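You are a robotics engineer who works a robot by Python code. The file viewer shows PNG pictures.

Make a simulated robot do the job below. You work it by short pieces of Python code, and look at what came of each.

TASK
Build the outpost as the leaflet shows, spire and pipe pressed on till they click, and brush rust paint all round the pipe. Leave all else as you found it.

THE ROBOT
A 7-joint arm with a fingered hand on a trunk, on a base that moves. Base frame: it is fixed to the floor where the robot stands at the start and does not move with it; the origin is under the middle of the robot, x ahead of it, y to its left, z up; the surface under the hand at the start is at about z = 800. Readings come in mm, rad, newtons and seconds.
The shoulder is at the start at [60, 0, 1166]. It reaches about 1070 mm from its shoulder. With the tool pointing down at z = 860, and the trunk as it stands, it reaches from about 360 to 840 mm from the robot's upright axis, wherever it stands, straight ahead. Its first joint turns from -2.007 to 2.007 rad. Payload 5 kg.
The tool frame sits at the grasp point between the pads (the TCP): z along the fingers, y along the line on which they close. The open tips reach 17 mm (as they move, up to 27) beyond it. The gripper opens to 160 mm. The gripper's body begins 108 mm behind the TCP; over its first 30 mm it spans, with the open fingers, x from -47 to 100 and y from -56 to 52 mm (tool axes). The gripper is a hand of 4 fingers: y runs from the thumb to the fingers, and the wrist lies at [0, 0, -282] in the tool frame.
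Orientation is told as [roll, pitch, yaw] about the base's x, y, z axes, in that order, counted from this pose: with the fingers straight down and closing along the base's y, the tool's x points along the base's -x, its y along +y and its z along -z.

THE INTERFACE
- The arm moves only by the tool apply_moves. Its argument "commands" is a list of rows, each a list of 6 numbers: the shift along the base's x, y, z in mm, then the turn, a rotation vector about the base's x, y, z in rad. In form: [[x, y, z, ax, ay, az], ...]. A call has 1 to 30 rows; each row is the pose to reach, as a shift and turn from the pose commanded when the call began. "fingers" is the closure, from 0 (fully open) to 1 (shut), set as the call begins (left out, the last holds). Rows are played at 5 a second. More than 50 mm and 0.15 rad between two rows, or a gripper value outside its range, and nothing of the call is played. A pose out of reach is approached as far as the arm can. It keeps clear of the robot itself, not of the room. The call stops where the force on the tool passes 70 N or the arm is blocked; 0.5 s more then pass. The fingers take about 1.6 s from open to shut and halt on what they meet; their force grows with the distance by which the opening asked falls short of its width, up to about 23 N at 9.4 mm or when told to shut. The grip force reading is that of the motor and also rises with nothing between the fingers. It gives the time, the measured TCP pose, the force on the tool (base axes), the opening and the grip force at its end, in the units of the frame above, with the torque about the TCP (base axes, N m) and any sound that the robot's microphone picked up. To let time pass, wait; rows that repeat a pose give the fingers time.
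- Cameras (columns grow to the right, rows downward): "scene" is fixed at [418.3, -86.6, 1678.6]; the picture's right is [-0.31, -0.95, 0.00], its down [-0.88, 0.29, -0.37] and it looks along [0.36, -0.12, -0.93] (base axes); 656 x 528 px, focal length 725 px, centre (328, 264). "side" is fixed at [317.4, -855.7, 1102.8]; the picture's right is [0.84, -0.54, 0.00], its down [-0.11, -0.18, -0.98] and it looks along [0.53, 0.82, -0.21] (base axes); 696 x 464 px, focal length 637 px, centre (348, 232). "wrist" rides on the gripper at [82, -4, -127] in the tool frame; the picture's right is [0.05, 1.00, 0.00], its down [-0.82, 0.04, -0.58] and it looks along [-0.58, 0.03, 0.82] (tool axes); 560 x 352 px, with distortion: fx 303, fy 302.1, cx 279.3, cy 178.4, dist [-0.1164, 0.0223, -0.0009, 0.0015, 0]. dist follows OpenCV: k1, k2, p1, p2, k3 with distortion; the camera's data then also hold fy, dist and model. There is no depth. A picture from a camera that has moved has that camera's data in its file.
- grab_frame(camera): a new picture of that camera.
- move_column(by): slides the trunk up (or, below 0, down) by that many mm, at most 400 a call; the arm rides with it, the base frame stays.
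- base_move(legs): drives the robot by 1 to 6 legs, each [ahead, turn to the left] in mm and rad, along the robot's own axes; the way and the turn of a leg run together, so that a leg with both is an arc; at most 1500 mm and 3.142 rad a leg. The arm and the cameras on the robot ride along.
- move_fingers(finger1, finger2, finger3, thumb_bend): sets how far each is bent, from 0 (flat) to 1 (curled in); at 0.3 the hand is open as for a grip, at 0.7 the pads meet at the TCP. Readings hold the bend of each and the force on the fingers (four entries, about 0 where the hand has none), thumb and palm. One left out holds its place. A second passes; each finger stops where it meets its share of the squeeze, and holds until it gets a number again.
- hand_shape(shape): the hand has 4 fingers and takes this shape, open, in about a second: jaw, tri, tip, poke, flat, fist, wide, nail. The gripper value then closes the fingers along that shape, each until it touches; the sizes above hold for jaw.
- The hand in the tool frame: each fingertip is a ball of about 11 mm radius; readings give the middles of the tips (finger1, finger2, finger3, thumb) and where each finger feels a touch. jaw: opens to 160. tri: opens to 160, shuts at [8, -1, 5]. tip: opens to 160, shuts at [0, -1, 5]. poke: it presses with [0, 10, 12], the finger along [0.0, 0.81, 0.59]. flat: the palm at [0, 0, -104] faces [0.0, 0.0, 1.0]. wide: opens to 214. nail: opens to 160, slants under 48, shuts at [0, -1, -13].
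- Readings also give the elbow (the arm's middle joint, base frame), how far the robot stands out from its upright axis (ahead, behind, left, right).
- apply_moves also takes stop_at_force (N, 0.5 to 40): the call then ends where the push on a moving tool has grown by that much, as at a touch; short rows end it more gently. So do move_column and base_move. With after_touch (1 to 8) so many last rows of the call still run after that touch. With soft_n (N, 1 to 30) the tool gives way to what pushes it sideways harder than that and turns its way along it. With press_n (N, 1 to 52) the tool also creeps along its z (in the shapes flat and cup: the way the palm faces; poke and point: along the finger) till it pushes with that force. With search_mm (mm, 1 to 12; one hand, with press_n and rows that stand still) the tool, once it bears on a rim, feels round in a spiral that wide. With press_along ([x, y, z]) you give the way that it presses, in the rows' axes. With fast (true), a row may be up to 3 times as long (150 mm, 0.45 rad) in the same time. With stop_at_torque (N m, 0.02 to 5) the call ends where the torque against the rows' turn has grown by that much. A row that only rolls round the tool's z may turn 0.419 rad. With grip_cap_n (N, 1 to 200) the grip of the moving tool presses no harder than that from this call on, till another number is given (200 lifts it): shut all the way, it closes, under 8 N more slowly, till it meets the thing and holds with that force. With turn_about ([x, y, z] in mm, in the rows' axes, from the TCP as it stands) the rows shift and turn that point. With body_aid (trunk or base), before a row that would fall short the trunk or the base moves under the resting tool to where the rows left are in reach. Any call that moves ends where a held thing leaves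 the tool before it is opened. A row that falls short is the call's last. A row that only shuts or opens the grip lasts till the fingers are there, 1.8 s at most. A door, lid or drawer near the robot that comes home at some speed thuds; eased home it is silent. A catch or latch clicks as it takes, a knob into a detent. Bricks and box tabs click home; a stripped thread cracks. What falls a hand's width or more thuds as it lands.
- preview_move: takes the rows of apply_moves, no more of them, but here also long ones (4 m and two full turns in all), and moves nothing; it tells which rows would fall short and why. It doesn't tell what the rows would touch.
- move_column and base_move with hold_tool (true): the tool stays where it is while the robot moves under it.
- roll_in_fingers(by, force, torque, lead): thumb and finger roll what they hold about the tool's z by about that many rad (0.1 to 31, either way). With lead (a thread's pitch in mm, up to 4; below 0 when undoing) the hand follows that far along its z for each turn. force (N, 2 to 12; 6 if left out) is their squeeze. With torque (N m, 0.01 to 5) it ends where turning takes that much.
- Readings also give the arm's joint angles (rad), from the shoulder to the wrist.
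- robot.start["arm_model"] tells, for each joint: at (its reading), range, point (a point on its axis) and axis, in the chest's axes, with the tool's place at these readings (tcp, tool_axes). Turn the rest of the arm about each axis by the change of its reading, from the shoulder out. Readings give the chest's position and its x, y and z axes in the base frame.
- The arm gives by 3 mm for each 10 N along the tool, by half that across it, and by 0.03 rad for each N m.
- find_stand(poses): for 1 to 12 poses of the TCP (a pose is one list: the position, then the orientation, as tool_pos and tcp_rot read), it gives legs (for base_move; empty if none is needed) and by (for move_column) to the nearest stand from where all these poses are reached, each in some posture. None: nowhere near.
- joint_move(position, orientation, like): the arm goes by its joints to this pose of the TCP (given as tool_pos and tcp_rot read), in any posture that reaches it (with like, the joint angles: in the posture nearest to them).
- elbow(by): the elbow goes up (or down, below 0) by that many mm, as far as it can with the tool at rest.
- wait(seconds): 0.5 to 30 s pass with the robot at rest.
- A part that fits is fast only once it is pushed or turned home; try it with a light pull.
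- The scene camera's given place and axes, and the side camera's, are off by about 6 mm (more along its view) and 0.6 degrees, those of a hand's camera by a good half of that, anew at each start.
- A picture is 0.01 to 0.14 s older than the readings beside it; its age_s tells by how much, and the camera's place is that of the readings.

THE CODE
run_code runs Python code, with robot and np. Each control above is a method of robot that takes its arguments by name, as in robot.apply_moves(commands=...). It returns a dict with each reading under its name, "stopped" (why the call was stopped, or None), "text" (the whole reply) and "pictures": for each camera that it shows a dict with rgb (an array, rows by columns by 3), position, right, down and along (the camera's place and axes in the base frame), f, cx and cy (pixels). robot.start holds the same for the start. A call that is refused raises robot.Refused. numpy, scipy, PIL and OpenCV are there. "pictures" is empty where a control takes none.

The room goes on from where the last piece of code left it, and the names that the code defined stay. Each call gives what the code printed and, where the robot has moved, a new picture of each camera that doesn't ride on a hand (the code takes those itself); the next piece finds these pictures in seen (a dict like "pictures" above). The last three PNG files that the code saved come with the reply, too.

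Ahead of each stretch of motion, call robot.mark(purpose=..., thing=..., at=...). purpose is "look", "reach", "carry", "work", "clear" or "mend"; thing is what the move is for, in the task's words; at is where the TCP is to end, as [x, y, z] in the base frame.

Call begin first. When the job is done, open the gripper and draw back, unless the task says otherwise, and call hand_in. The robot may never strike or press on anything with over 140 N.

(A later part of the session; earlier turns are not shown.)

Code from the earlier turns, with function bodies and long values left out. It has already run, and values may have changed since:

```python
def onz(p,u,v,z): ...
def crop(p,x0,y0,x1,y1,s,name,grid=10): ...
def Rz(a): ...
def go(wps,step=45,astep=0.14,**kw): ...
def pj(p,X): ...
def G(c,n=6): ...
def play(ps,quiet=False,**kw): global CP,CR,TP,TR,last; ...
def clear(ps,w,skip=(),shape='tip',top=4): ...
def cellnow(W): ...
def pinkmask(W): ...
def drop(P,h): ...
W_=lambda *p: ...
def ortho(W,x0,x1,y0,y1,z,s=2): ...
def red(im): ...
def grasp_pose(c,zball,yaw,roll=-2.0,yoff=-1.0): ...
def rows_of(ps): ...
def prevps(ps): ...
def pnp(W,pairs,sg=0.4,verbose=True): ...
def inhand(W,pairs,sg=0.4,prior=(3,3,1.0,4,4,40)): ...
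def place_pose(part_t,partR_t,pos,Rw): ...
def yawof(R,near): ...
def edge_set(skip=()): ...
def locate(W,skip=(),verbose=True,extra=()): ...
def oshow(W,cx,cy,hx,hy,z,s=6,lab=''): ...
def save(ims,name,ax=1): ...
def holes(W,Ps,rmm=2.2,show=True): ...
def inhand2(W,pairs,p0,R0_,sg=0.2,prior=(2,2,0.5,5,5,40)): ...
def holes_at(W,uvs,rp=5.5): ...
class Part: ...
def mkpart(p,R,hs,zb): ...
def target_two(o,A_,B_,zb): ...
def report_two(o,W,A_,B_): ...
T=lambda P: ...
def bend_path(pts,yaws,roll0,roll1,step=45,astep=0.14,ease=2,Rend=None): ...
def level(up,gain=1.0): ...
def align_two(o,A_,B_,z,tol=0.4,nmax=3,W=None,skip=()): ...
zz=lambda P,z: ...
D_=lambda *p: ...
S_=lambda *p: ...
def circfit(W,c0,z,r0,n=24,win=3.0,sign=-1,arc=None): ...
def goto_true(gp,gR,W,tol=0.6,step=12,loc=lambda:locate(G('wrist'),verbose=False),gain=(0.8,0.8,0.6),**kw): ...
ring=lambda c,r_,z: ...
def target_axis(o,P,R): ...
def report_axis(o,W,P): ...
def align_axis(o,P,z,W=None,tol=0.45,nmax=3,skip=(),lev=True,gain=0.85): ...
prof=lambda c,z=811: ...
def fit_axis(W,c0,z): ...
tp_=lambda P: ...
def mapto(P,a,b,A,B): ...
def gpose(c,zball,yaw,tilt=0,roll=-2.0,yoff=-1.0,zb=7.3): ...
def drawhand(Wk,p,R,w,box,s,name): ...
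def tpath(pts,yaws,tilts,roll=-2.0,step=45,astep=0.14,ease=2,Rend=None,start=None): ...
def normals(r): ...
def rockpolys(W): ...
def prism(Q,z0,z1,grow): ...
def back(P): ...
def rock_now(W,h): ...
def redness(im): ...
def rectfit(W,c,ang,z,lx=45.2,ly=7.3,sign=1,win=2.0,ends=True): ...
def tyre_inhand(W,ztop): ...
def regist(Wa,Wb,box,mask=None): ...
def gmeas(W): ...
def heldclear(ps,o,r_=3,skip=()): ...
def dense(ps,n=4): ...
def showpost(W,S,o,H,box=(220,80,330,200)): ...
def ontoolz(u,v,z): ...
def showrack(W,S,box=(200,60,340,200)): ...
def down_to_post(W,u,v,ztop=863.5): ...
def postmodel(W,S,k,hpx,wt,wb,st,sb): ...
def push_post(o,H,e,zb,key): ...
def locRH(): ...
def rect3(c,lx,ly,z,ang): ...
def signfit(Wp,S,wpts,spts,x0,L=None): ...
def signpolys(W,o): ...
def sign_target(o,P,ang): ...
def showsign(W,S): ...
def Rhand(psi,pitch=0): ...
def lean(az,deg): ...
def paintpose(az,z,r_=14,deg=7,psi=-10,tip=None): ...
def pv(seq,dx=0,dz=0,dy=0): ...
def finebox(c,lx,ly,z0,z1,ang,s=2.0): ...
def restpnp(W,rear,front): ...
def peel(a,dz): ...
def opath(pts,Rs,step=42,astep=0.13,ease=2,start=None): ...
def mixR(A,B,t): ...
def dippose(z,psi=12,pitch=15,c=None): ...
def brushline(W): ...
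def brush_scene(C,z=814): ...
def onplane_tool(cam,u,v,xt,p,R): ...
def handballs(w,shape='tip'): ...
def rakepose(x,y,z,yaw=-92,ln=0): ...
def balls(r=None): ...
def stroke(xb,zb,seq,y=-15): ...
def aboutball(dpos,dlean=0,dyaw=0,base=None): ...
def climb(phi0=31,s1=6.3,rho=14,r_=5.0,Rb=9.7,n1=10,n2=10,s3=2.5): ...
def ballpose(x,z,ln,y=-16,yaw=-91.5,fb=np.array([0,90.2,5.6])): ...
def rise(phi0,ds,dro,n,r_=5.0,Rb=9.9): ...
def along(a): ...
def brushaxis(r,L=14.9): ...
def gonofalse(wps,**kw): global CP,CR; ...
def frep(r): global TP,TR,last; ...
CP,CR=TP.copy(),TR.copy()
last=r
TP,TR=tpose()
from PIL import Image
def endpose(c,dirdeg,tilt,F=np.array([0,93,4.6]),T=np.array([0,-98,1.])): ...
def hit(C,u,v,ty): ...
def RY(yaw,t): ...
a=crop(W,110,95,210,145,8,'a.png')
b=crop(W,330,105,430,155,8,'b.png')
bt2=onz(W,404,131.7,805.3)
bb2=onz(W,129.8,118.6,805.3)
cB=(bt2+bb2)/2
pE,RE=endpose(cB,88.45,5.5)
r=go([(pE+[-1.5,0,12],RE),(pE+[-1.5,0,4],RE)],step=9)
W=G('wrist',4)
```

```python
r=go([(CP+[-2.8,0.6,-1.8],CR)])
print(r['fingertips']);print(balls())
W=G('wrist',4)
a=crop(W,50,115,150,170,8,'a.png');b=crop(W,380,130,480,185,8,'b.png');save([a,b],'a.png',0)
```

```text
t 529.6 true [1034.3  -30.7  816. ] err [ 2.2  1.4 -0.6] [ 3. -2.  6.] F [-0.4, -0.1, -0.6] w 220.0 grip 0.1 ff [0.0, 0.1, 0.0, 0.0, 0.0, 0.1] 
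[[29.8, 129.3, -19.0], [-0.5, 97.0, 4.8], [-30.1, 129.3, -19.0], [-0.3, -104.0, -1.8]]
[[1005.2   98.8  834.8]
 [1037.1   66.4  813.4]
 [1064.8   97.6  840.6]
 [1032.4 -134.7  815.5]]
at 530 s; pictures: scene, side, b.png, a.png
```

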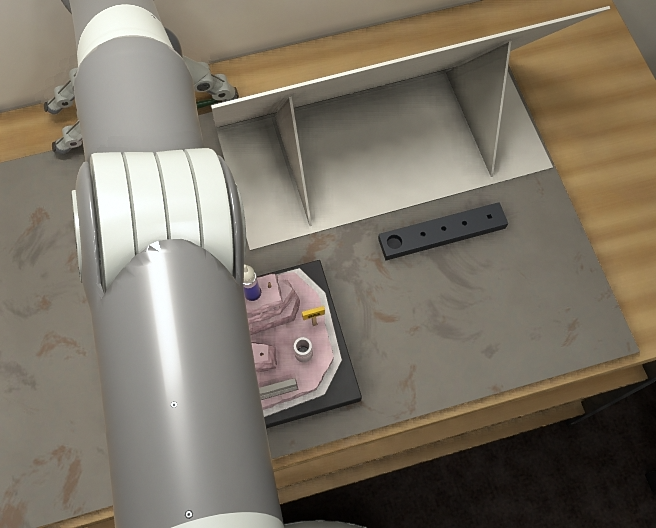

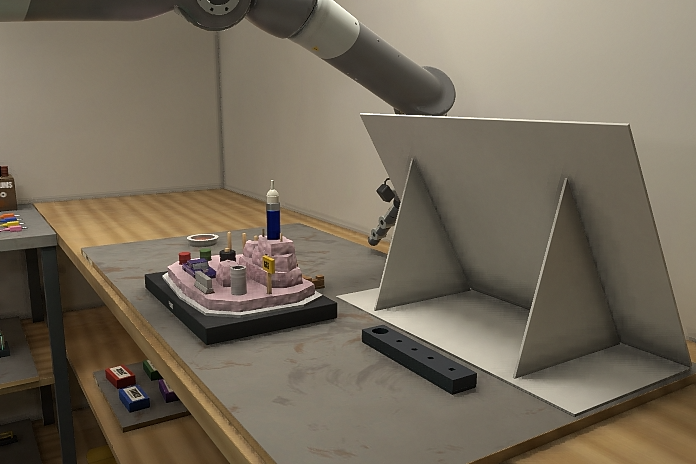

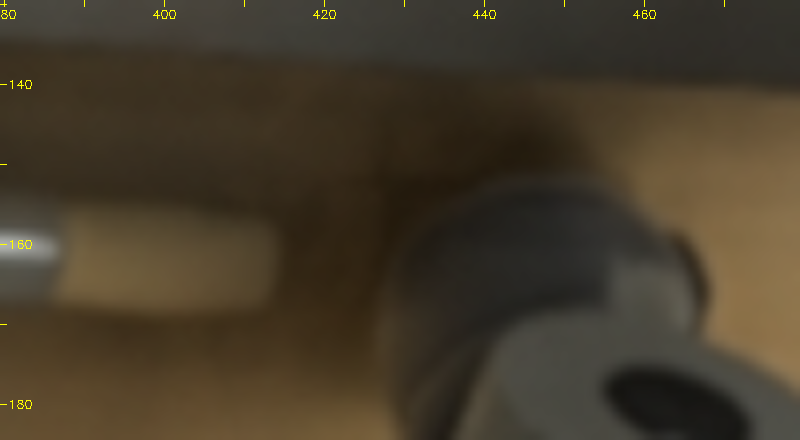

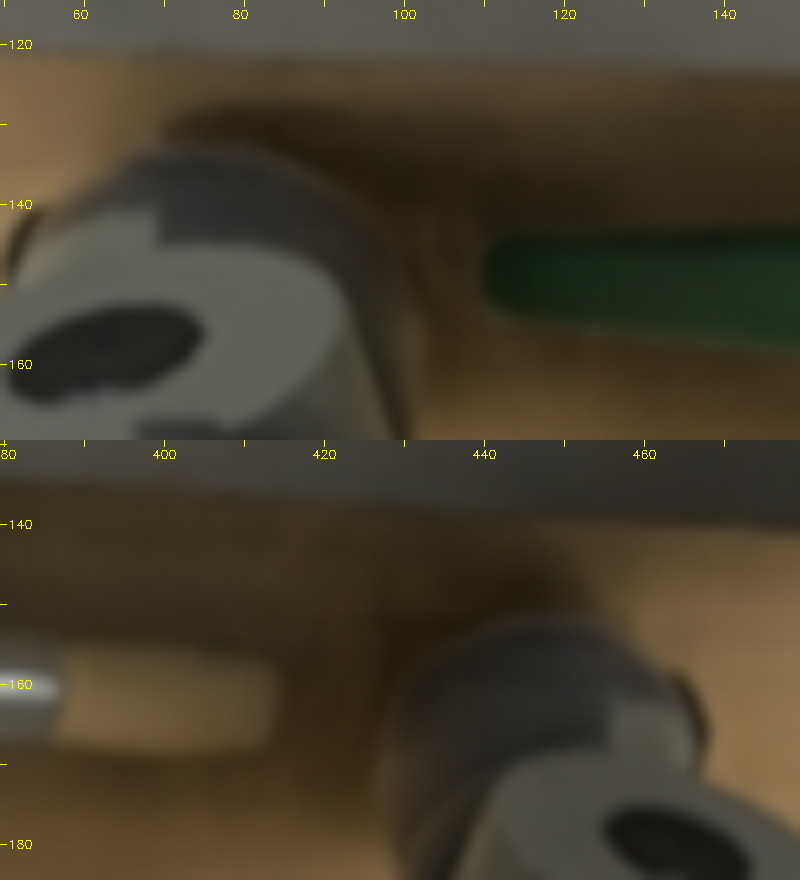

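```python
bt3=onz(W,413.8,162.6,805.3);bb3=onz(W,110,148.9,805.3);print(bt3,bb3,np.linalg.norm(bt3-bb3))
B=balls();d=(bt3-bb3)/np.linalg.norm(bt3-bb3);n=np.array([d[1],-d[0],0])
print('finger: along',(B[1]-bt3)@d,'side',(B[1]-bt3)@n,'thumb: along',(bb3-B[3])@d,'side',(B[3]-bb3)@n)
print(pj(W,B[[1,3]]))
```

```text
[1038.7   51.2  805.3] [1033.6 -118.8  805.3] 170.0347863400167
finger: along 15.149964856634167 side -2.0306592551589455 thumb: along 15.926999637896204 side -0.6973768333091673
[[445.3 170.1]
 [ 73.4 158.2]]
at 530 s; pictures: none, as the robot has not moved
```

```python
r=go([(CP+[0.9,0,-1.4],Rz(-0.3)@CR)])
B=balls();print(r['fingertips']);print(B)
print('finger: along',(B[1]-bt3)@d,'side',(B[1]-bt3)@n,'thumb: along',(bb3-B[3])@d,'side',(B[3]-bb3)@n)
```

```text
t 530.1 true [1035.8  -33.4  815.1] err [ 2.9 -1.3 -0.1] [ 1. -3.  0.] F [-0.8, 0.4, -0.7] w 220.0 grip 0.0 ff [0.0, 0.0, 0.1, 0.1, 0.0, 0.1] 
[[29.8, 129.3, -19.0], [-0.5, 97.0, 4.8], [-30.1, 129.3, -19.0], [-0.3, -104.0, -1.8]]
[[1008.2   96.4  833.6]
 [1039.7   63.6  812.3]
 [1067.8   94.5  839.5]
 [1032.9 -137.4  814.8]]
finger: along 12.434413416987953 side 0.6895275931728105 thumb: along 18.63559985086339 side -0.1921801330014184
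at 530 s; pictures: scene, side
```

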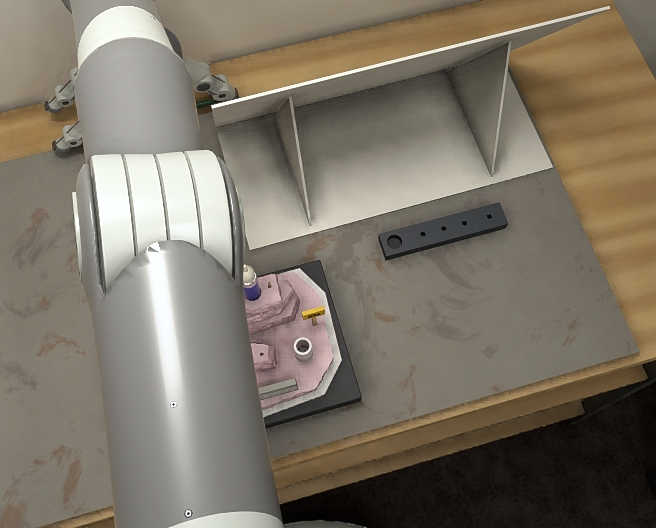

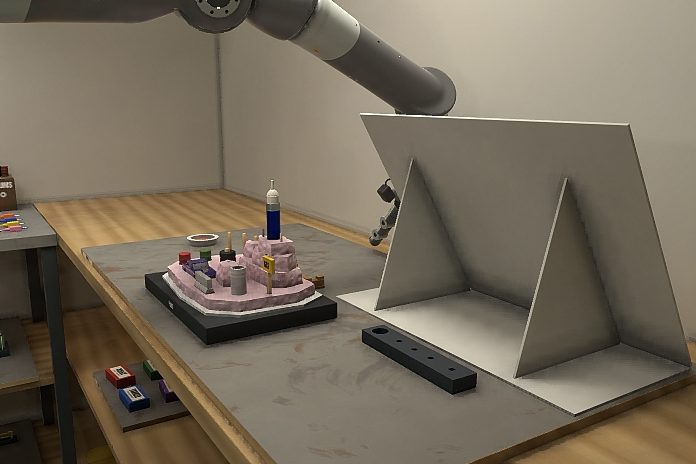

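```python
r=robot.move_fingers(finger2=0.30,thumb_bend=0.275);frep(r)
r=robot.wait(seconds=0.5);frep(r);print(r['fingertips'],balls())
W=G('wrist',4)
a=crop(W,50,115,150,170,8,'a.png');b=crop(W,380,130,480,185,8,'b.png');save([a,b],'a.png',0)
Image.fromarray(W['rgb'].astype('u1')).resize((1120,704),Image.LANCZOS).save('b.png')
```

```text
531.4 [0.0, 1.6, 0.0, 0.0, 2.9, 0.0] [-0.5, -0.1, 2.6] [[29.8, 129.3, -19.0], [-0.4, 91.6, 6.0], [-30.1, 129.3, -19.0]] ['bend: [0.0, 0.29, 0.0, 0.28]', 'touch: [-, [-0.4, 83.1, 9.1], -, [0.9, -91.2, 10.0]]']
[[1009.2, 99.0, 834.1], [1040.6, 60.7, 811.6], [1068.8, 97.1, 840.0]]
n [ 0.  -0.9 -0.4] len 9.0 az -90 el -21
n [ 0.   0.5 -0.8] len 8.5 az 88 el -58
brush axis by touch [[1040.7, 46.8, 806.3]]
531.9 [0.1, 2.0, 0.1, 0.0, 2.6, 0.0] [-1.0, 0.2, 1.4] [[29.8, 129.3, -19.0], [-0.1, 90.4, 6.0], [-30.1, 129.3, -19.0]] ['bend: [0.0, 0.3, 0.0, 0.29]', 'touch: [-, [-0.3, 80.7, 8.4], -, [-0.2, -91.2, 7.3]]']
[[1007.9, 96.7, 834.7], [1039.1, 57.3, 811.9], [1067.5, 94.9, 840.6]]
n [ 0.  -1.  -0.3] len 10.0 az -89 el -15
n [ 0.1  0.7 -0.7] len 9.3 az 82 el -42
brush axis by touch [[1039.3, 43.0, 808.1]]
[[29.8, 129.3, -19.0], [-0.1, 90.4, 6.0], [-30.1, 129.3, -19.0], [0.0, -98.0, 0.9]] [[1007.9   96.7  834.7]
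 [1039.1   57.3  811.9]
 [1067.5   94.9  840.6]
 [1033.2 -131.   813. ]]
at 532 s; pictures: scene, side, a.png, b.png
```

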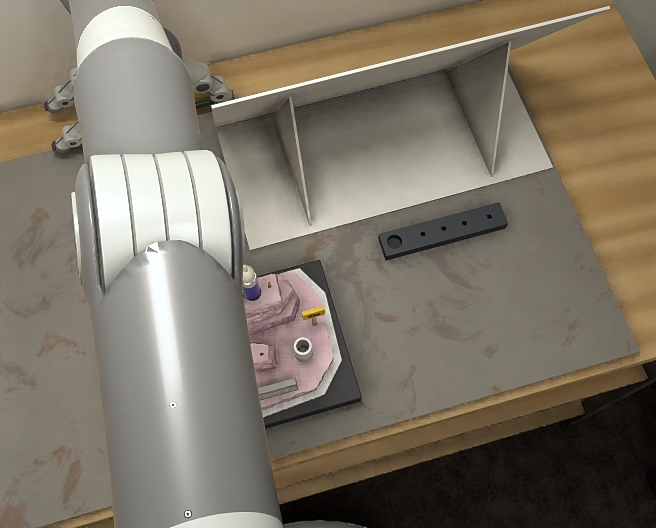

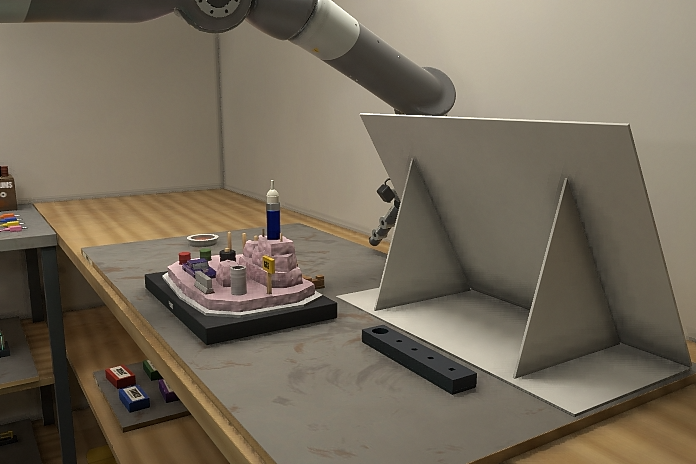

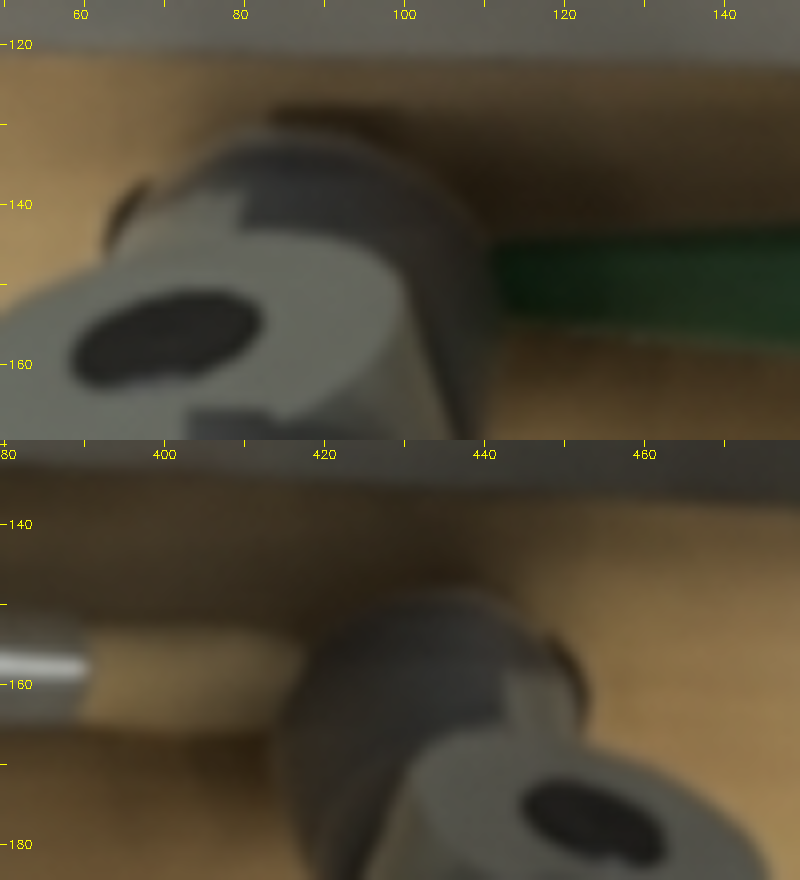

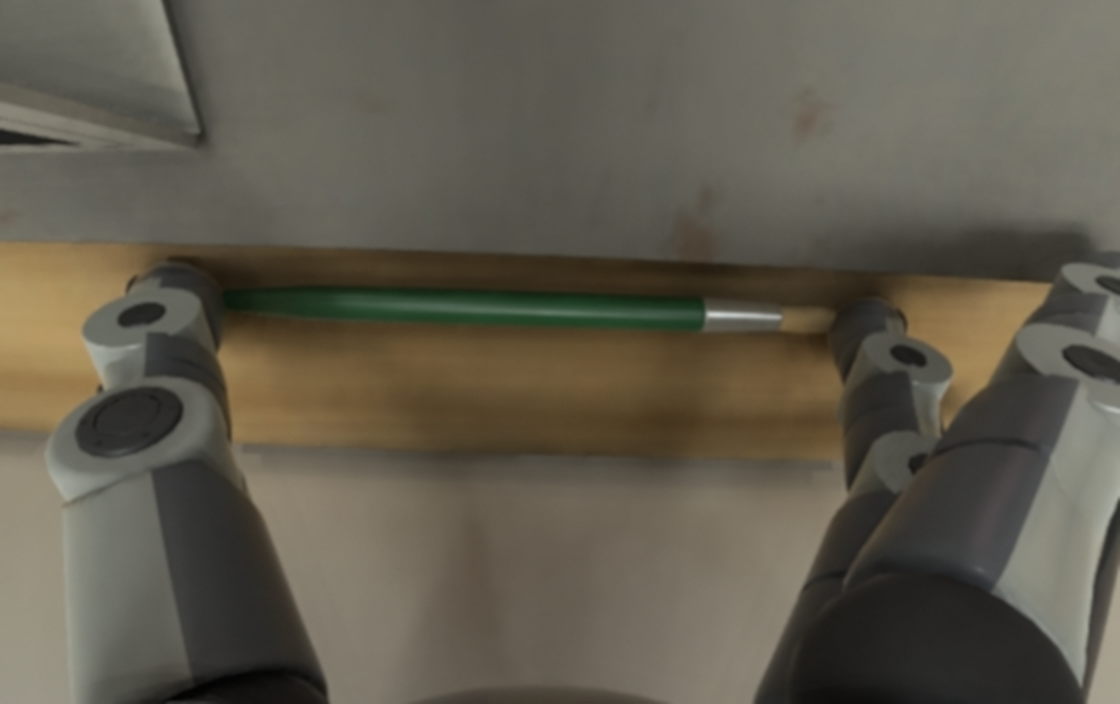

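```python
robot.mark(purpose='mend',thing='brush',at=[995,25,833])
p0=CP.copy()
seq=[(0,0,2),(0,0,6),(0,0,12),(-3,2,17),(-14,10,18),(-26,24,18),(-34,44,18),(-38,56,17.5),(-40,60,17)]
ps=[(p0+np.array(s,float),CR) for s in seq]
clear(ps,185,shape='jaw',top=3)
r=play(ps);frep(r);print(r['fingertips'],balls())
W=G('wrist',2)
Image.fromarray(W['rgb'].astype('u1')).resize((1120,704),Image.LANCZOS).save('b.png')
```

```text
clearance [('stand', 5.6), ('wall', 10.7), ('rest', 121.2)]
t 533.3 true [1034.8  -31.9  828.8] err [ 0.7  1.3 -2.9] [ 3. -4.  1.] F [-0.8, -0.6, 0.1] w 213.4 grip 0.0 ff [0.0, 0.0, 0.0, 0.0, 0.0, 0.0] STOP stopped in row 5: the held thing left the tool; the commanded pose is 
533.3 [0.0, 0.0, 0.0, 0.0, 0.0, 0.0] [-0.8, -0.6, 0.1] [[29.8, 129.3, -19.0], [-0.2, 90.7, 6.0], [-30.1, 129.3, -19.0]] ['bend: [0.0, 0.3, 0.0, 0.28]']
[[1007.0, 97.9, 847.5], [1038.2, 58.8, 824.8], [1066.6, 96.0, 853.5]]
brush axis by touch []
[[29.8, 129.3, -19.0], [-0.2, 90.7, 6.0], [-30.1, 129.3, -19.0], [-0.1, -96.1, 3.2]] [[1007.    97.9  847.5]
 [1038.2   58.8  824.8]
 [1066.6   96.   853.5]
 [1032.5 -127.9  823.6]]
at 533 s; pictures: scene, side, b.png
```

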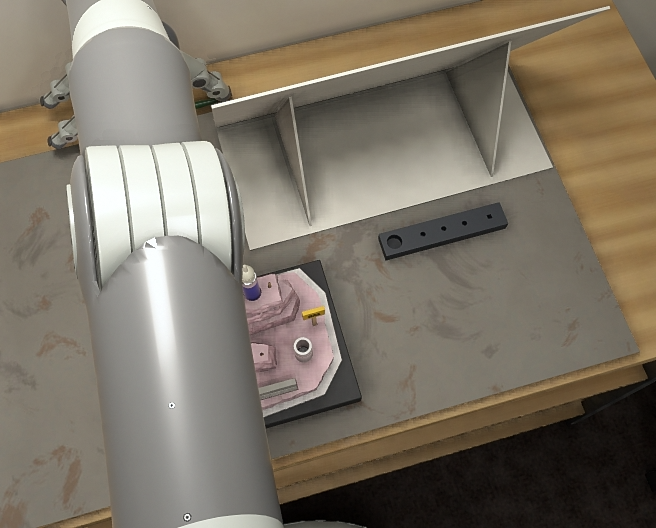

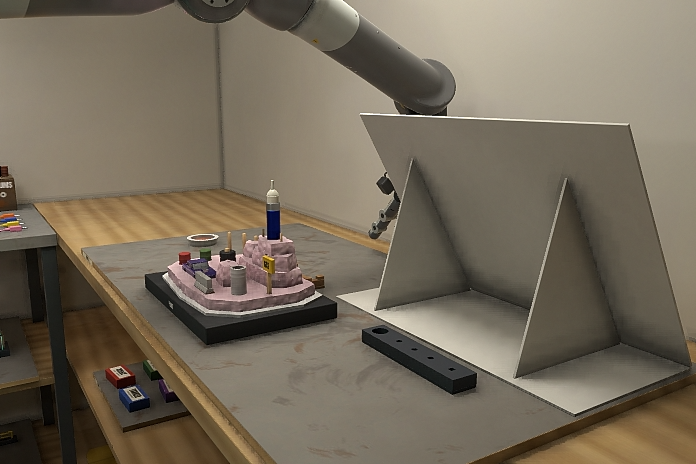

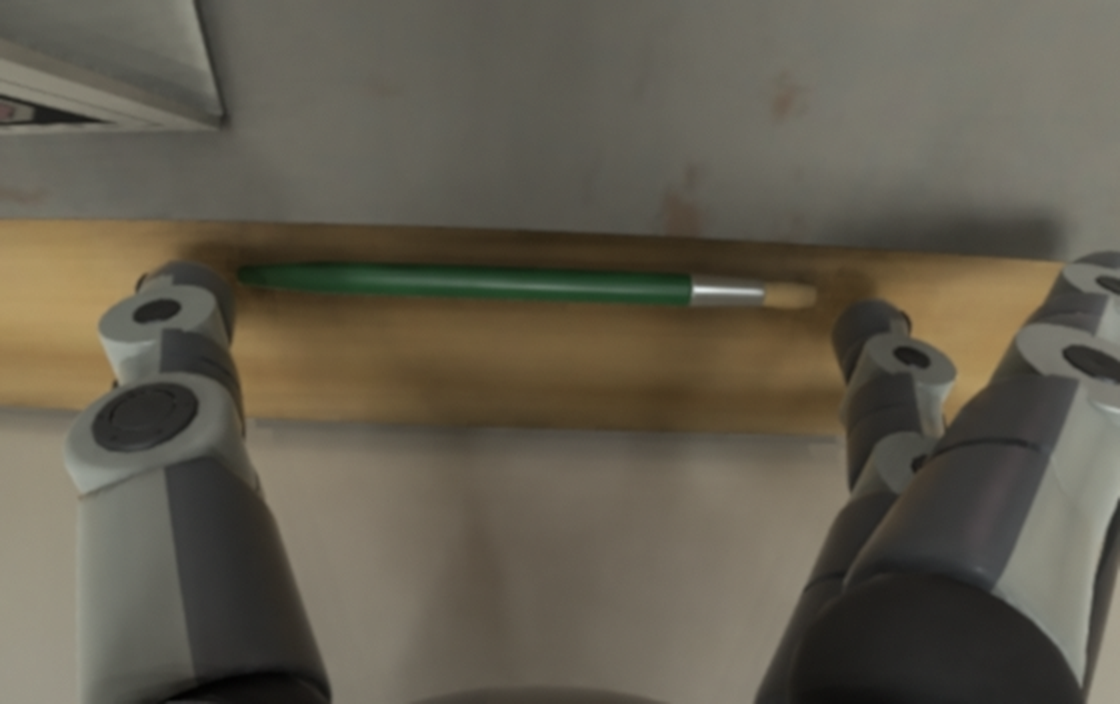

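```python
W=G('wrist',4)
a=crop(W,90,110,190,165,8,'a.png');b=crop(W,340,120,440,175,8,'b.png');save([a,b],'a.png',0)
print(CP,TP)
```

```text
[1034.2  -33.2  831.8] [1034.8  -31.9  828.8]
at 533 s; pictures: b.png, a.png
```

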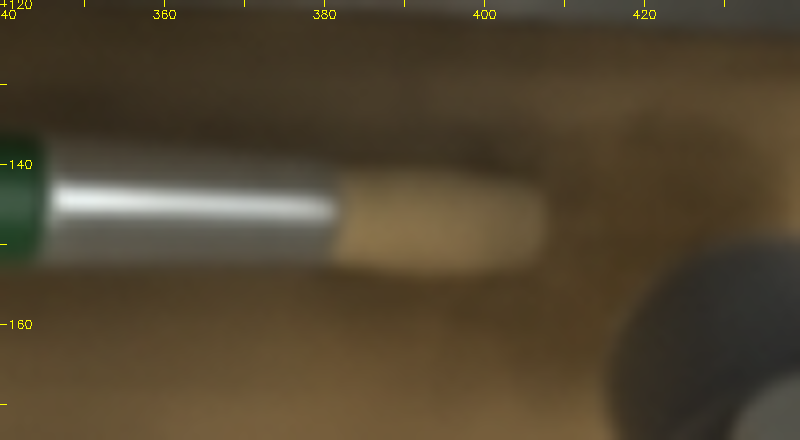

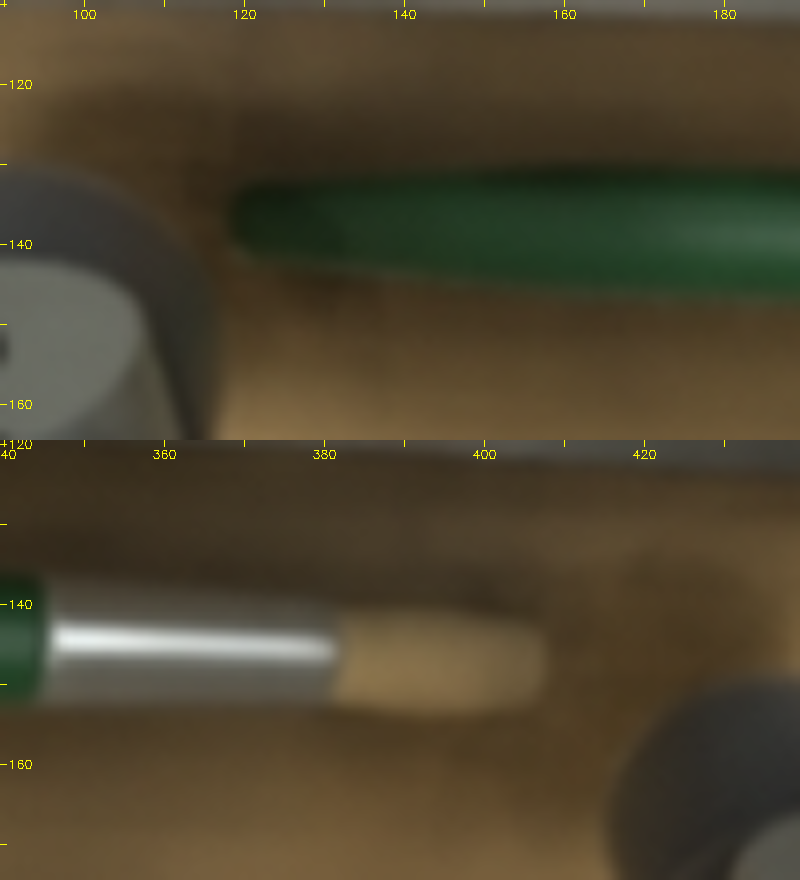

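```python
bt3=onz(W,407.3,147.4,805.3);bb3=onz(W,118.3,136.9,805.3);print(bt3,bb3,np.linalg.norm(bt3-bb3))
d=(bt3-bb3)/np.linalg.norm(bt3-bb3);n=np.array([d[1],-d[0],0]);dirdeg=np.degrees(np.arctan2(d[1],d[0]));print(dirdeg)
r=robot.move_fingers(finger2=0.20,thumb_bend=0.30);frep(r)
c=bb3+d*(-14.5+94.2);c[2]=813.6
pE,RE=endpose(c,dirdeg,5.5,F=np.array([0,95.4,2.4]),T=np.array([0,-93,4.]));print(pE)
def al():
    B=balls();print(last['fingertips'][1],last['fingertips'][3],'finger: along',round((B[1]-bt3)@d,1),'side',round((B[1]-bt3)@n,1),'z',B[1][2].round(1),'thumb: along',round((bb3-B[3])@d,1),'side',round((B[3]-bb3)@n,1),'z',B[3][2].round(1))
r=go([(pE+[-2.6,0,7],RE),(pE+[-2.6,0,1.2],RE)],step=7);al()
```

```text
[1038.6   50.   805.3] [1034.  -120.6  805.3] 170.63279410326817
88.46390941603832
534.2 [0.0, 0.0, 0.0, 0.0, 0.0, 0.1] [0.5, -0.4, 1.2] [[29.8, 129.3, -19.0], [-0.3, 103.3, 0.3], [-30.1, 129.3, -19.0]] ['bend: [0.0, 0.2, 0.0, 0.29]']
[[1007.0, 97.9, 847.1], [1038.1, 71.3, 830.3], [1066.6, 96.0, 853.1]]
brush axis by touch []
[1035.8  -42.1  816.8]
t 535.3 true [1034.4  -39.6  815.5] err [ 1.2  2.5 -2.5] [-1. -6. -1.] F [-0.4, 1.8, 2.8] w 209.8 grip 1.0 ff [0.0, 0.0, 0.0, 0.0, 3.0, 0.1] 
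   >> touch: [-, -, -, [1.6, -93.0, 14.5]]
[0.0, 103.1, -0.1] [-0.5, -93.9, 3.9] finger: along 13.5 side -1.6 z 814.6 thumb: along 12.9 side -1.0 z 812.5
at 535 s; pictures: scene, side
```

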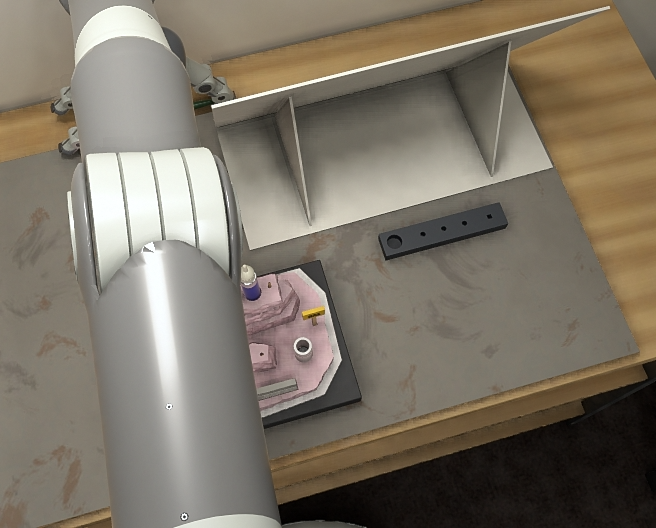

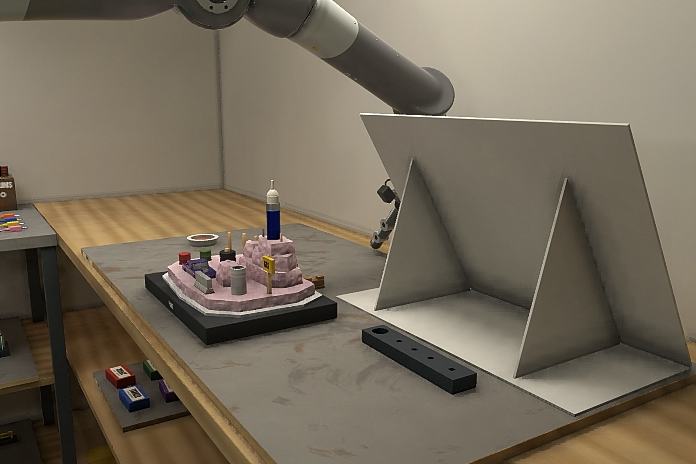

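```python
r=go([(CP+[1.0,0,0.9],CR)]);al()
```

```text
t 536.0 true [1034.5  -39.7  815.8] err [ 0.3  2.4 -3.1] [ 2. -6. -1.] F [-0.5, -0.6, 2.2] w 209.9 grip 0.3 ff [0.0, 0.0, 0.0, 0.0, 1.6, 0.0] 
   >> touch: [-, -, -, [1.6, -93.6, 15.1]]
[0.0, 103.1, -0.1] [-0.5, -93.9, 3.9] finger: along 13.4 side -1.4 z 815.2 thumb: along 13.0 side -1.0 z 812.5
at 536 s; pictures: scene, side
```

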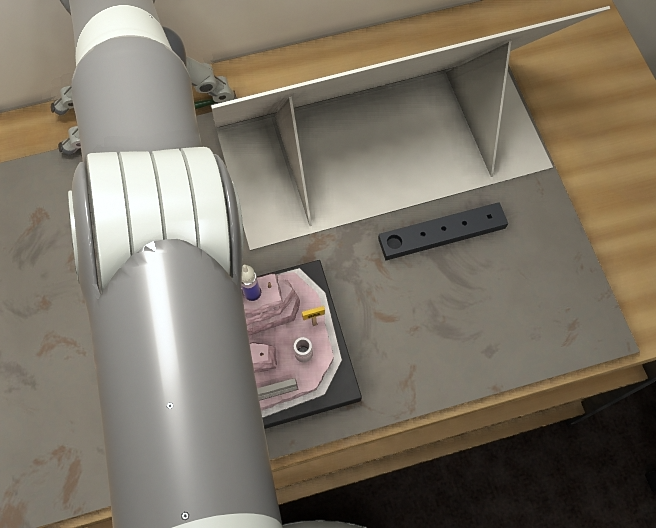

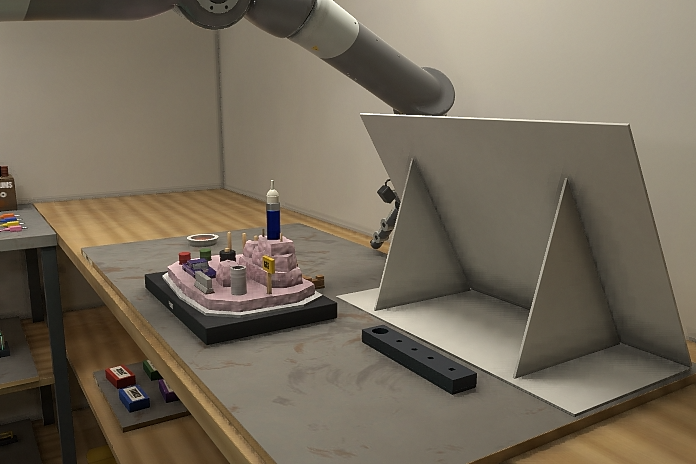

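```python
r=robot.move_fingers(finger2=0.31);frep(r)
r=robot.wait(seconds=0.5);frep(r);al()
W=G('wrist',4);W0=W
a=crop(W,70,115,170,170,8,'a.png');b=crop(W,380,130,480,185,8,'b.png');save([a,b],'a.png',0)
```

```text
536.9 [0.0, 1.3, 0.0, 0.0, 0.9, 0.0] [0.3, 0.0, 1.3] [[29.8, 129.3, -19.0], [0.6, 94.6, 5.2], [-30.1, 129.3, -19.0]] ['bend: [0.0, 0.27, 0.0, 0.29]', 'touch: [-, [0.2, 90.9, 11.4], -, [-0.2, -91.7, 11.7]]']
[[1005.3, 89.6, 829.0], [1035.8, 54.0, 808.0], [1064.9, 88.0, 834.9]]
n [ 0.1 -0.5 -0.8] len 7.2 az -76 el -58
n [ 0.1  0.3 -1. ] len 8.4 az 77 el -73
brush axis by touch [[1037.7, 46.2, 795.4]]
537.4 [0.1, 0.8, 0.0, 0.1, 0.2, 0.0] [0.4, 0.8, 0.8] [[29.8, 129.3, -19.0], [0.0, 94.4, 4.0], [-30.1, 129.3, -19.0]] ['bend: [0.0, 0.27, 0.0, 0.3]', 'touch: [-, [0.4, 92.8, 12.7], -, -]']
[[1005.3, 89.8, 828.9], [1036.3, 54.0, 809.1], [1064.9, 88.2, 834.8]]
n [ 0.1 -0.2 -1. ] len 8.9 az -76 el -79
brush axis by touch [[1037.0, 51.2, 794.5]]
[0.0, 94.4, 4.0] [0.1, -96.1, 2.1] finger: along 3.9 side -2.4 z 809.1 thumb: along 15.9 side -2.7 z 811.6
at 537 s; pictures: scene, side, b.png, a.png
```

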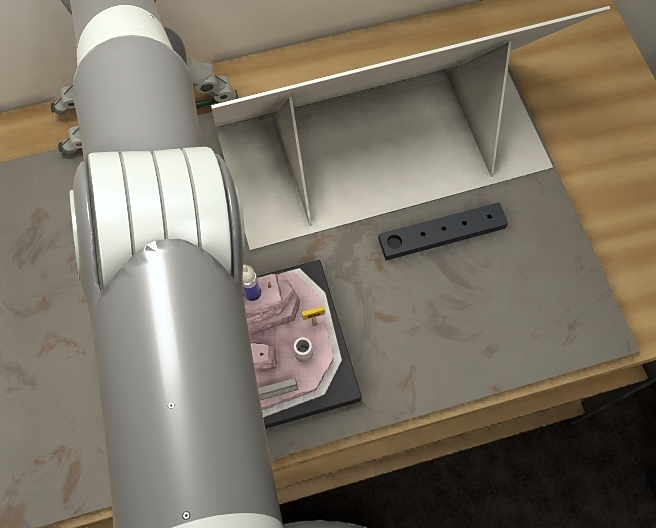

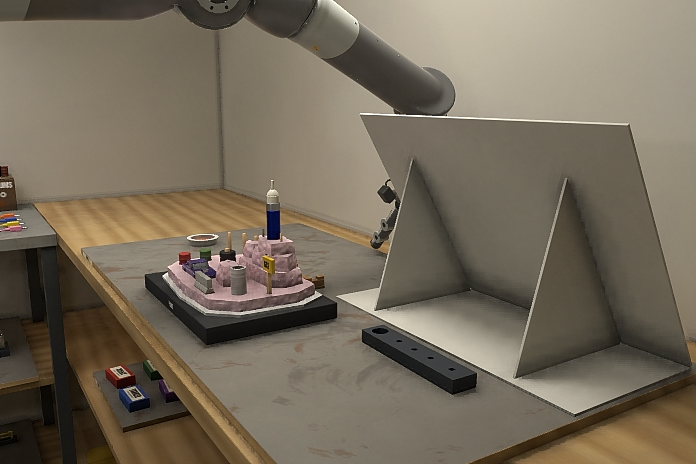

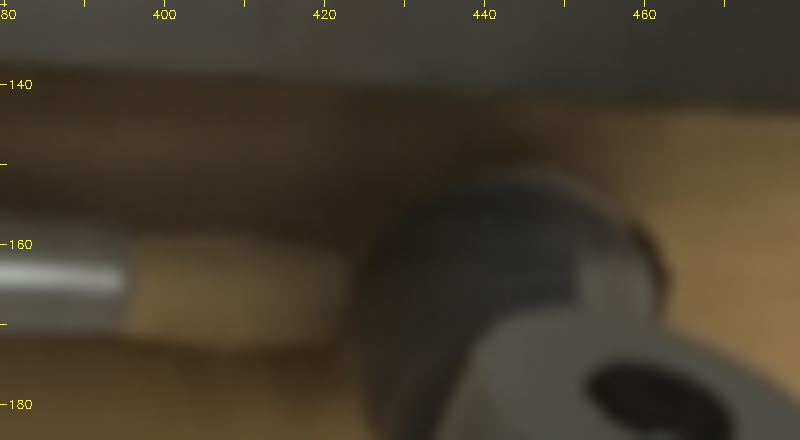

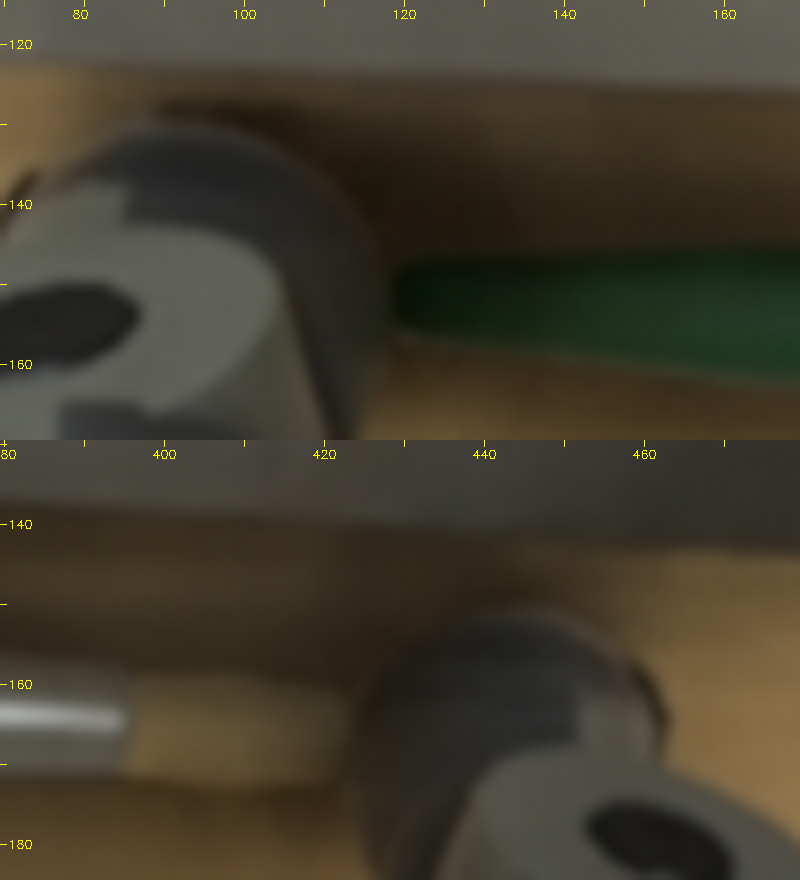

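```python
r=robot.move_fingers(finger2=0.29,thumb_bend=0.32);frep(r);al()
r=robot.wait(seconds=0.5);frep(r);al()
W=G('wrist',4);W0=W
a=crop(W,70,115,170,170,8,'a.png');b=crop(W,380,130,480,185,8,'b.png');save([a,b],'a.png',0)
```

```text
538.3 [0.0, 3.3, 0.1, 0.0, 4.3, 0.0] [-0.8, -1.1, 2.3] [[29.8, 129.3, -19.0], [0.7, 95.4, 4.6], [-30.1, 129.3, -19.0]] ['bend: [0.0, 0.26, 0.0, 0.32]', 'touch: [-, [-0.8, 86.8, 7.1], -, [-2.1, -82.6, 9.0]]']
[[1005.4, 89.1, 829.4], [1035.8, 54.3, 808.9], [1065.0, 87.5, 835.3]]
n [ 0.2 -0.9 -0.2] len 9.1 az -80 el -15
n [ 0.2  0.8 -0.5] len 11.2 az 74 el -31
brush axis by touch [[1038.2, 40.1, 805.2]]
[0.7, 95.4, 4.6] [-0.2, -91.9, 3.1] finger: along 4.2 side -2.9 z 808.9 thumb: along 12.4 side -2.2 z 811.4
538.8 [0.0, 3.6, 0.0, 0.1, 4.9, 0.0] [-0.8, -1.3, 2.8] [[29.8, 129.3, -19.0], [0.0, 95.3, 3.2], [-30.1, 129.3, -19.0]] ['bend: [0.0, 0.26, 0.0, 0.32]', 'touch: [-, [-1.1, 88.3, 6.8], -, [-2.5, -82.7, 9.3]]']
[[1006.6, 90.3, 831.3], [1037.5, 55.2, 812.4], [1066.2, 88.5, 837.3]]
n [ 0.2 -0.9 -0.4] len 7.9 az -80 el -26
n [ 0.3  0.8 -0.6] len 10.1 az 71 el -34
brush axis by touch [[1039.8, 41.9, 806.0]]
[0.0, 95.3, 3.2] [-0.6, -90.8, 3.5] finger: along 5.2 side -1.2 z 812.4 thumb: along 10.3 side -1.2 z 813.5
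at 539 s; pictures: scene, side, b.png, a.png
```

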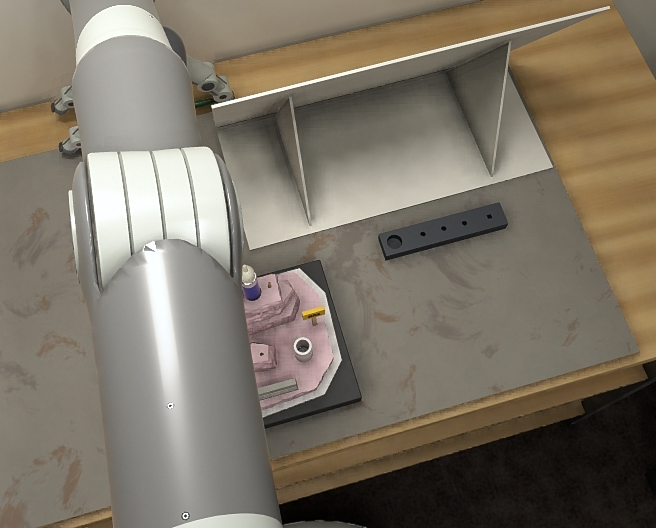

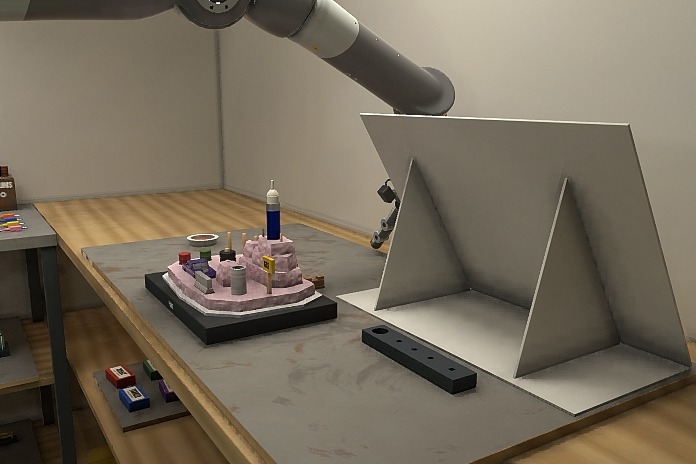

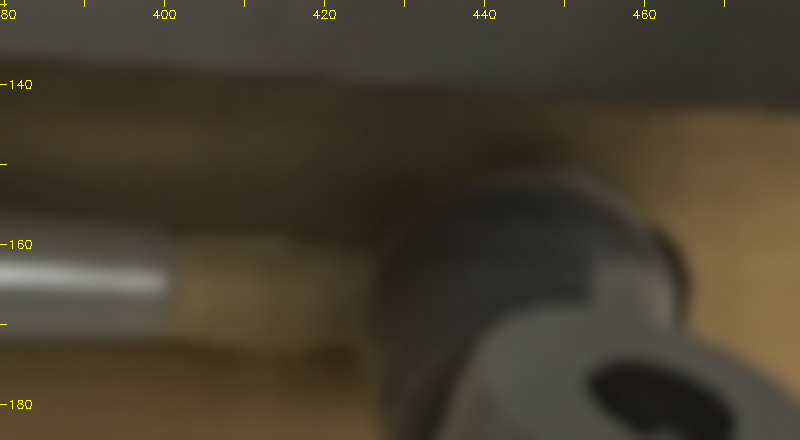

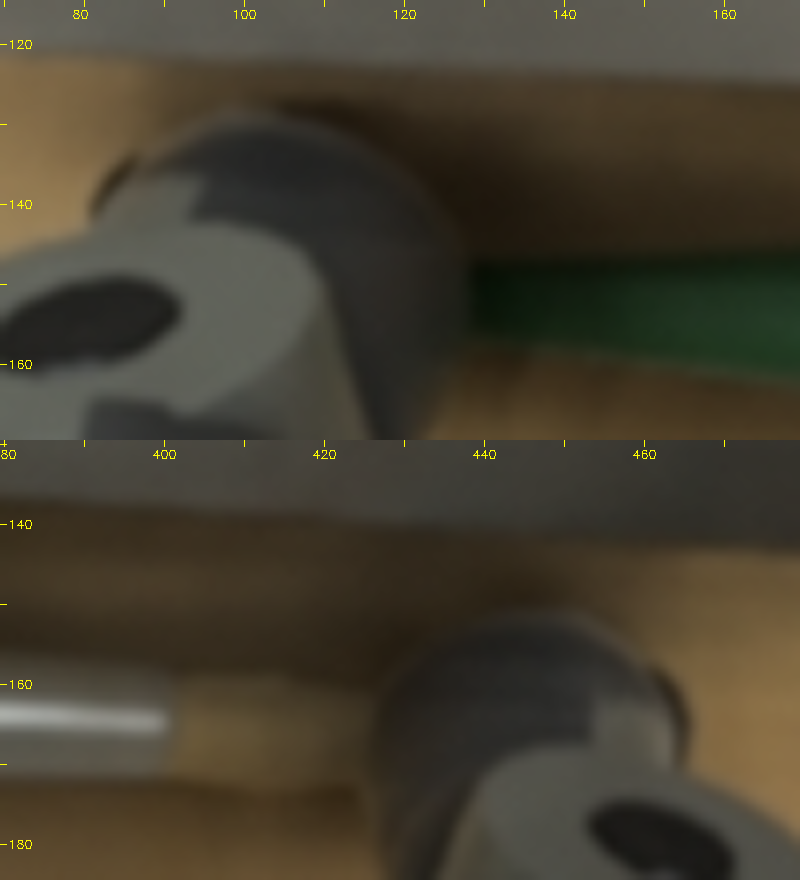

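```python
p0=CP.copy()
r=play([(p0+[0,0,2],CR),(p0+[0,0,5],CR)]);frep(r);al()
W=G('wrist',2)
a=crop(W,70,115,170,170,8,'a.png');b=crop(W,380,130,480,185,8,'b.png');save([a,b],'a.png',0)
```

```text
t 539.8 true [1033.5  -39.2  818.3] err [-0.7  2.9  0. ] [ 6. -5. -2.] F [-0.2, 0.2, -0.2] w 206.0 grip 0.1 ff [0.0, 0.0, 0.0, 0.0, 0.1, 0.1] STOP stopped in row 2: the held thing left the tool; the commanded pose is 
539.8 [0.0, 0.0, 0.0, 0.0, 0.1, 0.1] [-0.2, 0.2, -0.2] [[29.8, 129.3, -19.0], [0.1, 93.4, 6.2], [-30.1, 129.3, -19.0]] ['bend: [0.0, 0.28, 0.0, 0.32]']
[[1005.7, 91.0, 833.8], [1036.8, 54.2, 811.8], [1065.3, 89.3, 839.8]]
brush axis by touch []
[0.1, 93.4, 6.2] [-0.1, -88.9, 4.7] finger: along 4.1 side -1.9 z 811.8 thumb: along 7.5 side -2.3 z 813.8
at 540 s; pictures: scene, side, b.png, a.png
```

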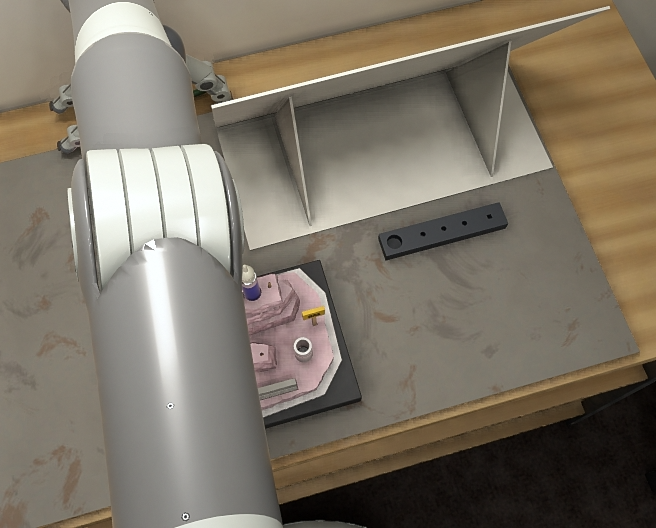

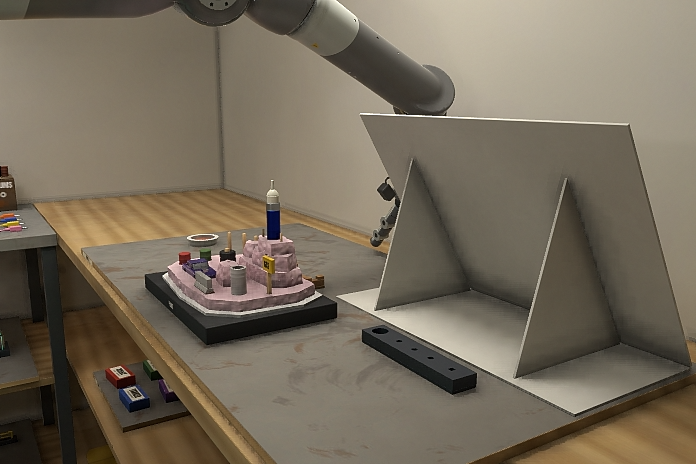

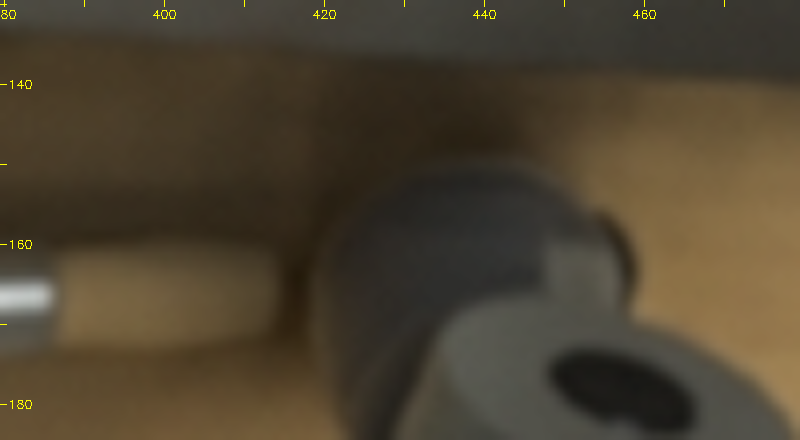

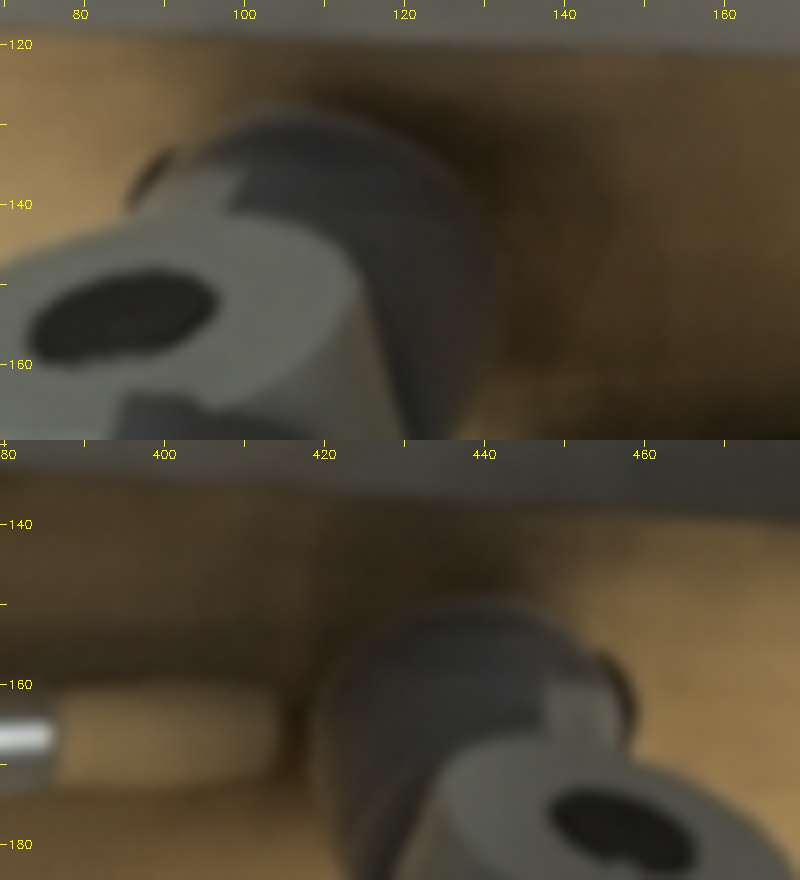

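```python
W=G('wrist',4)
Image.fromarray(W['rgb'].astype('u1')).resize((1120,704),Image.LANCZOS).save('w.png')
```

```text
at 540 s; pictures: w.png
```

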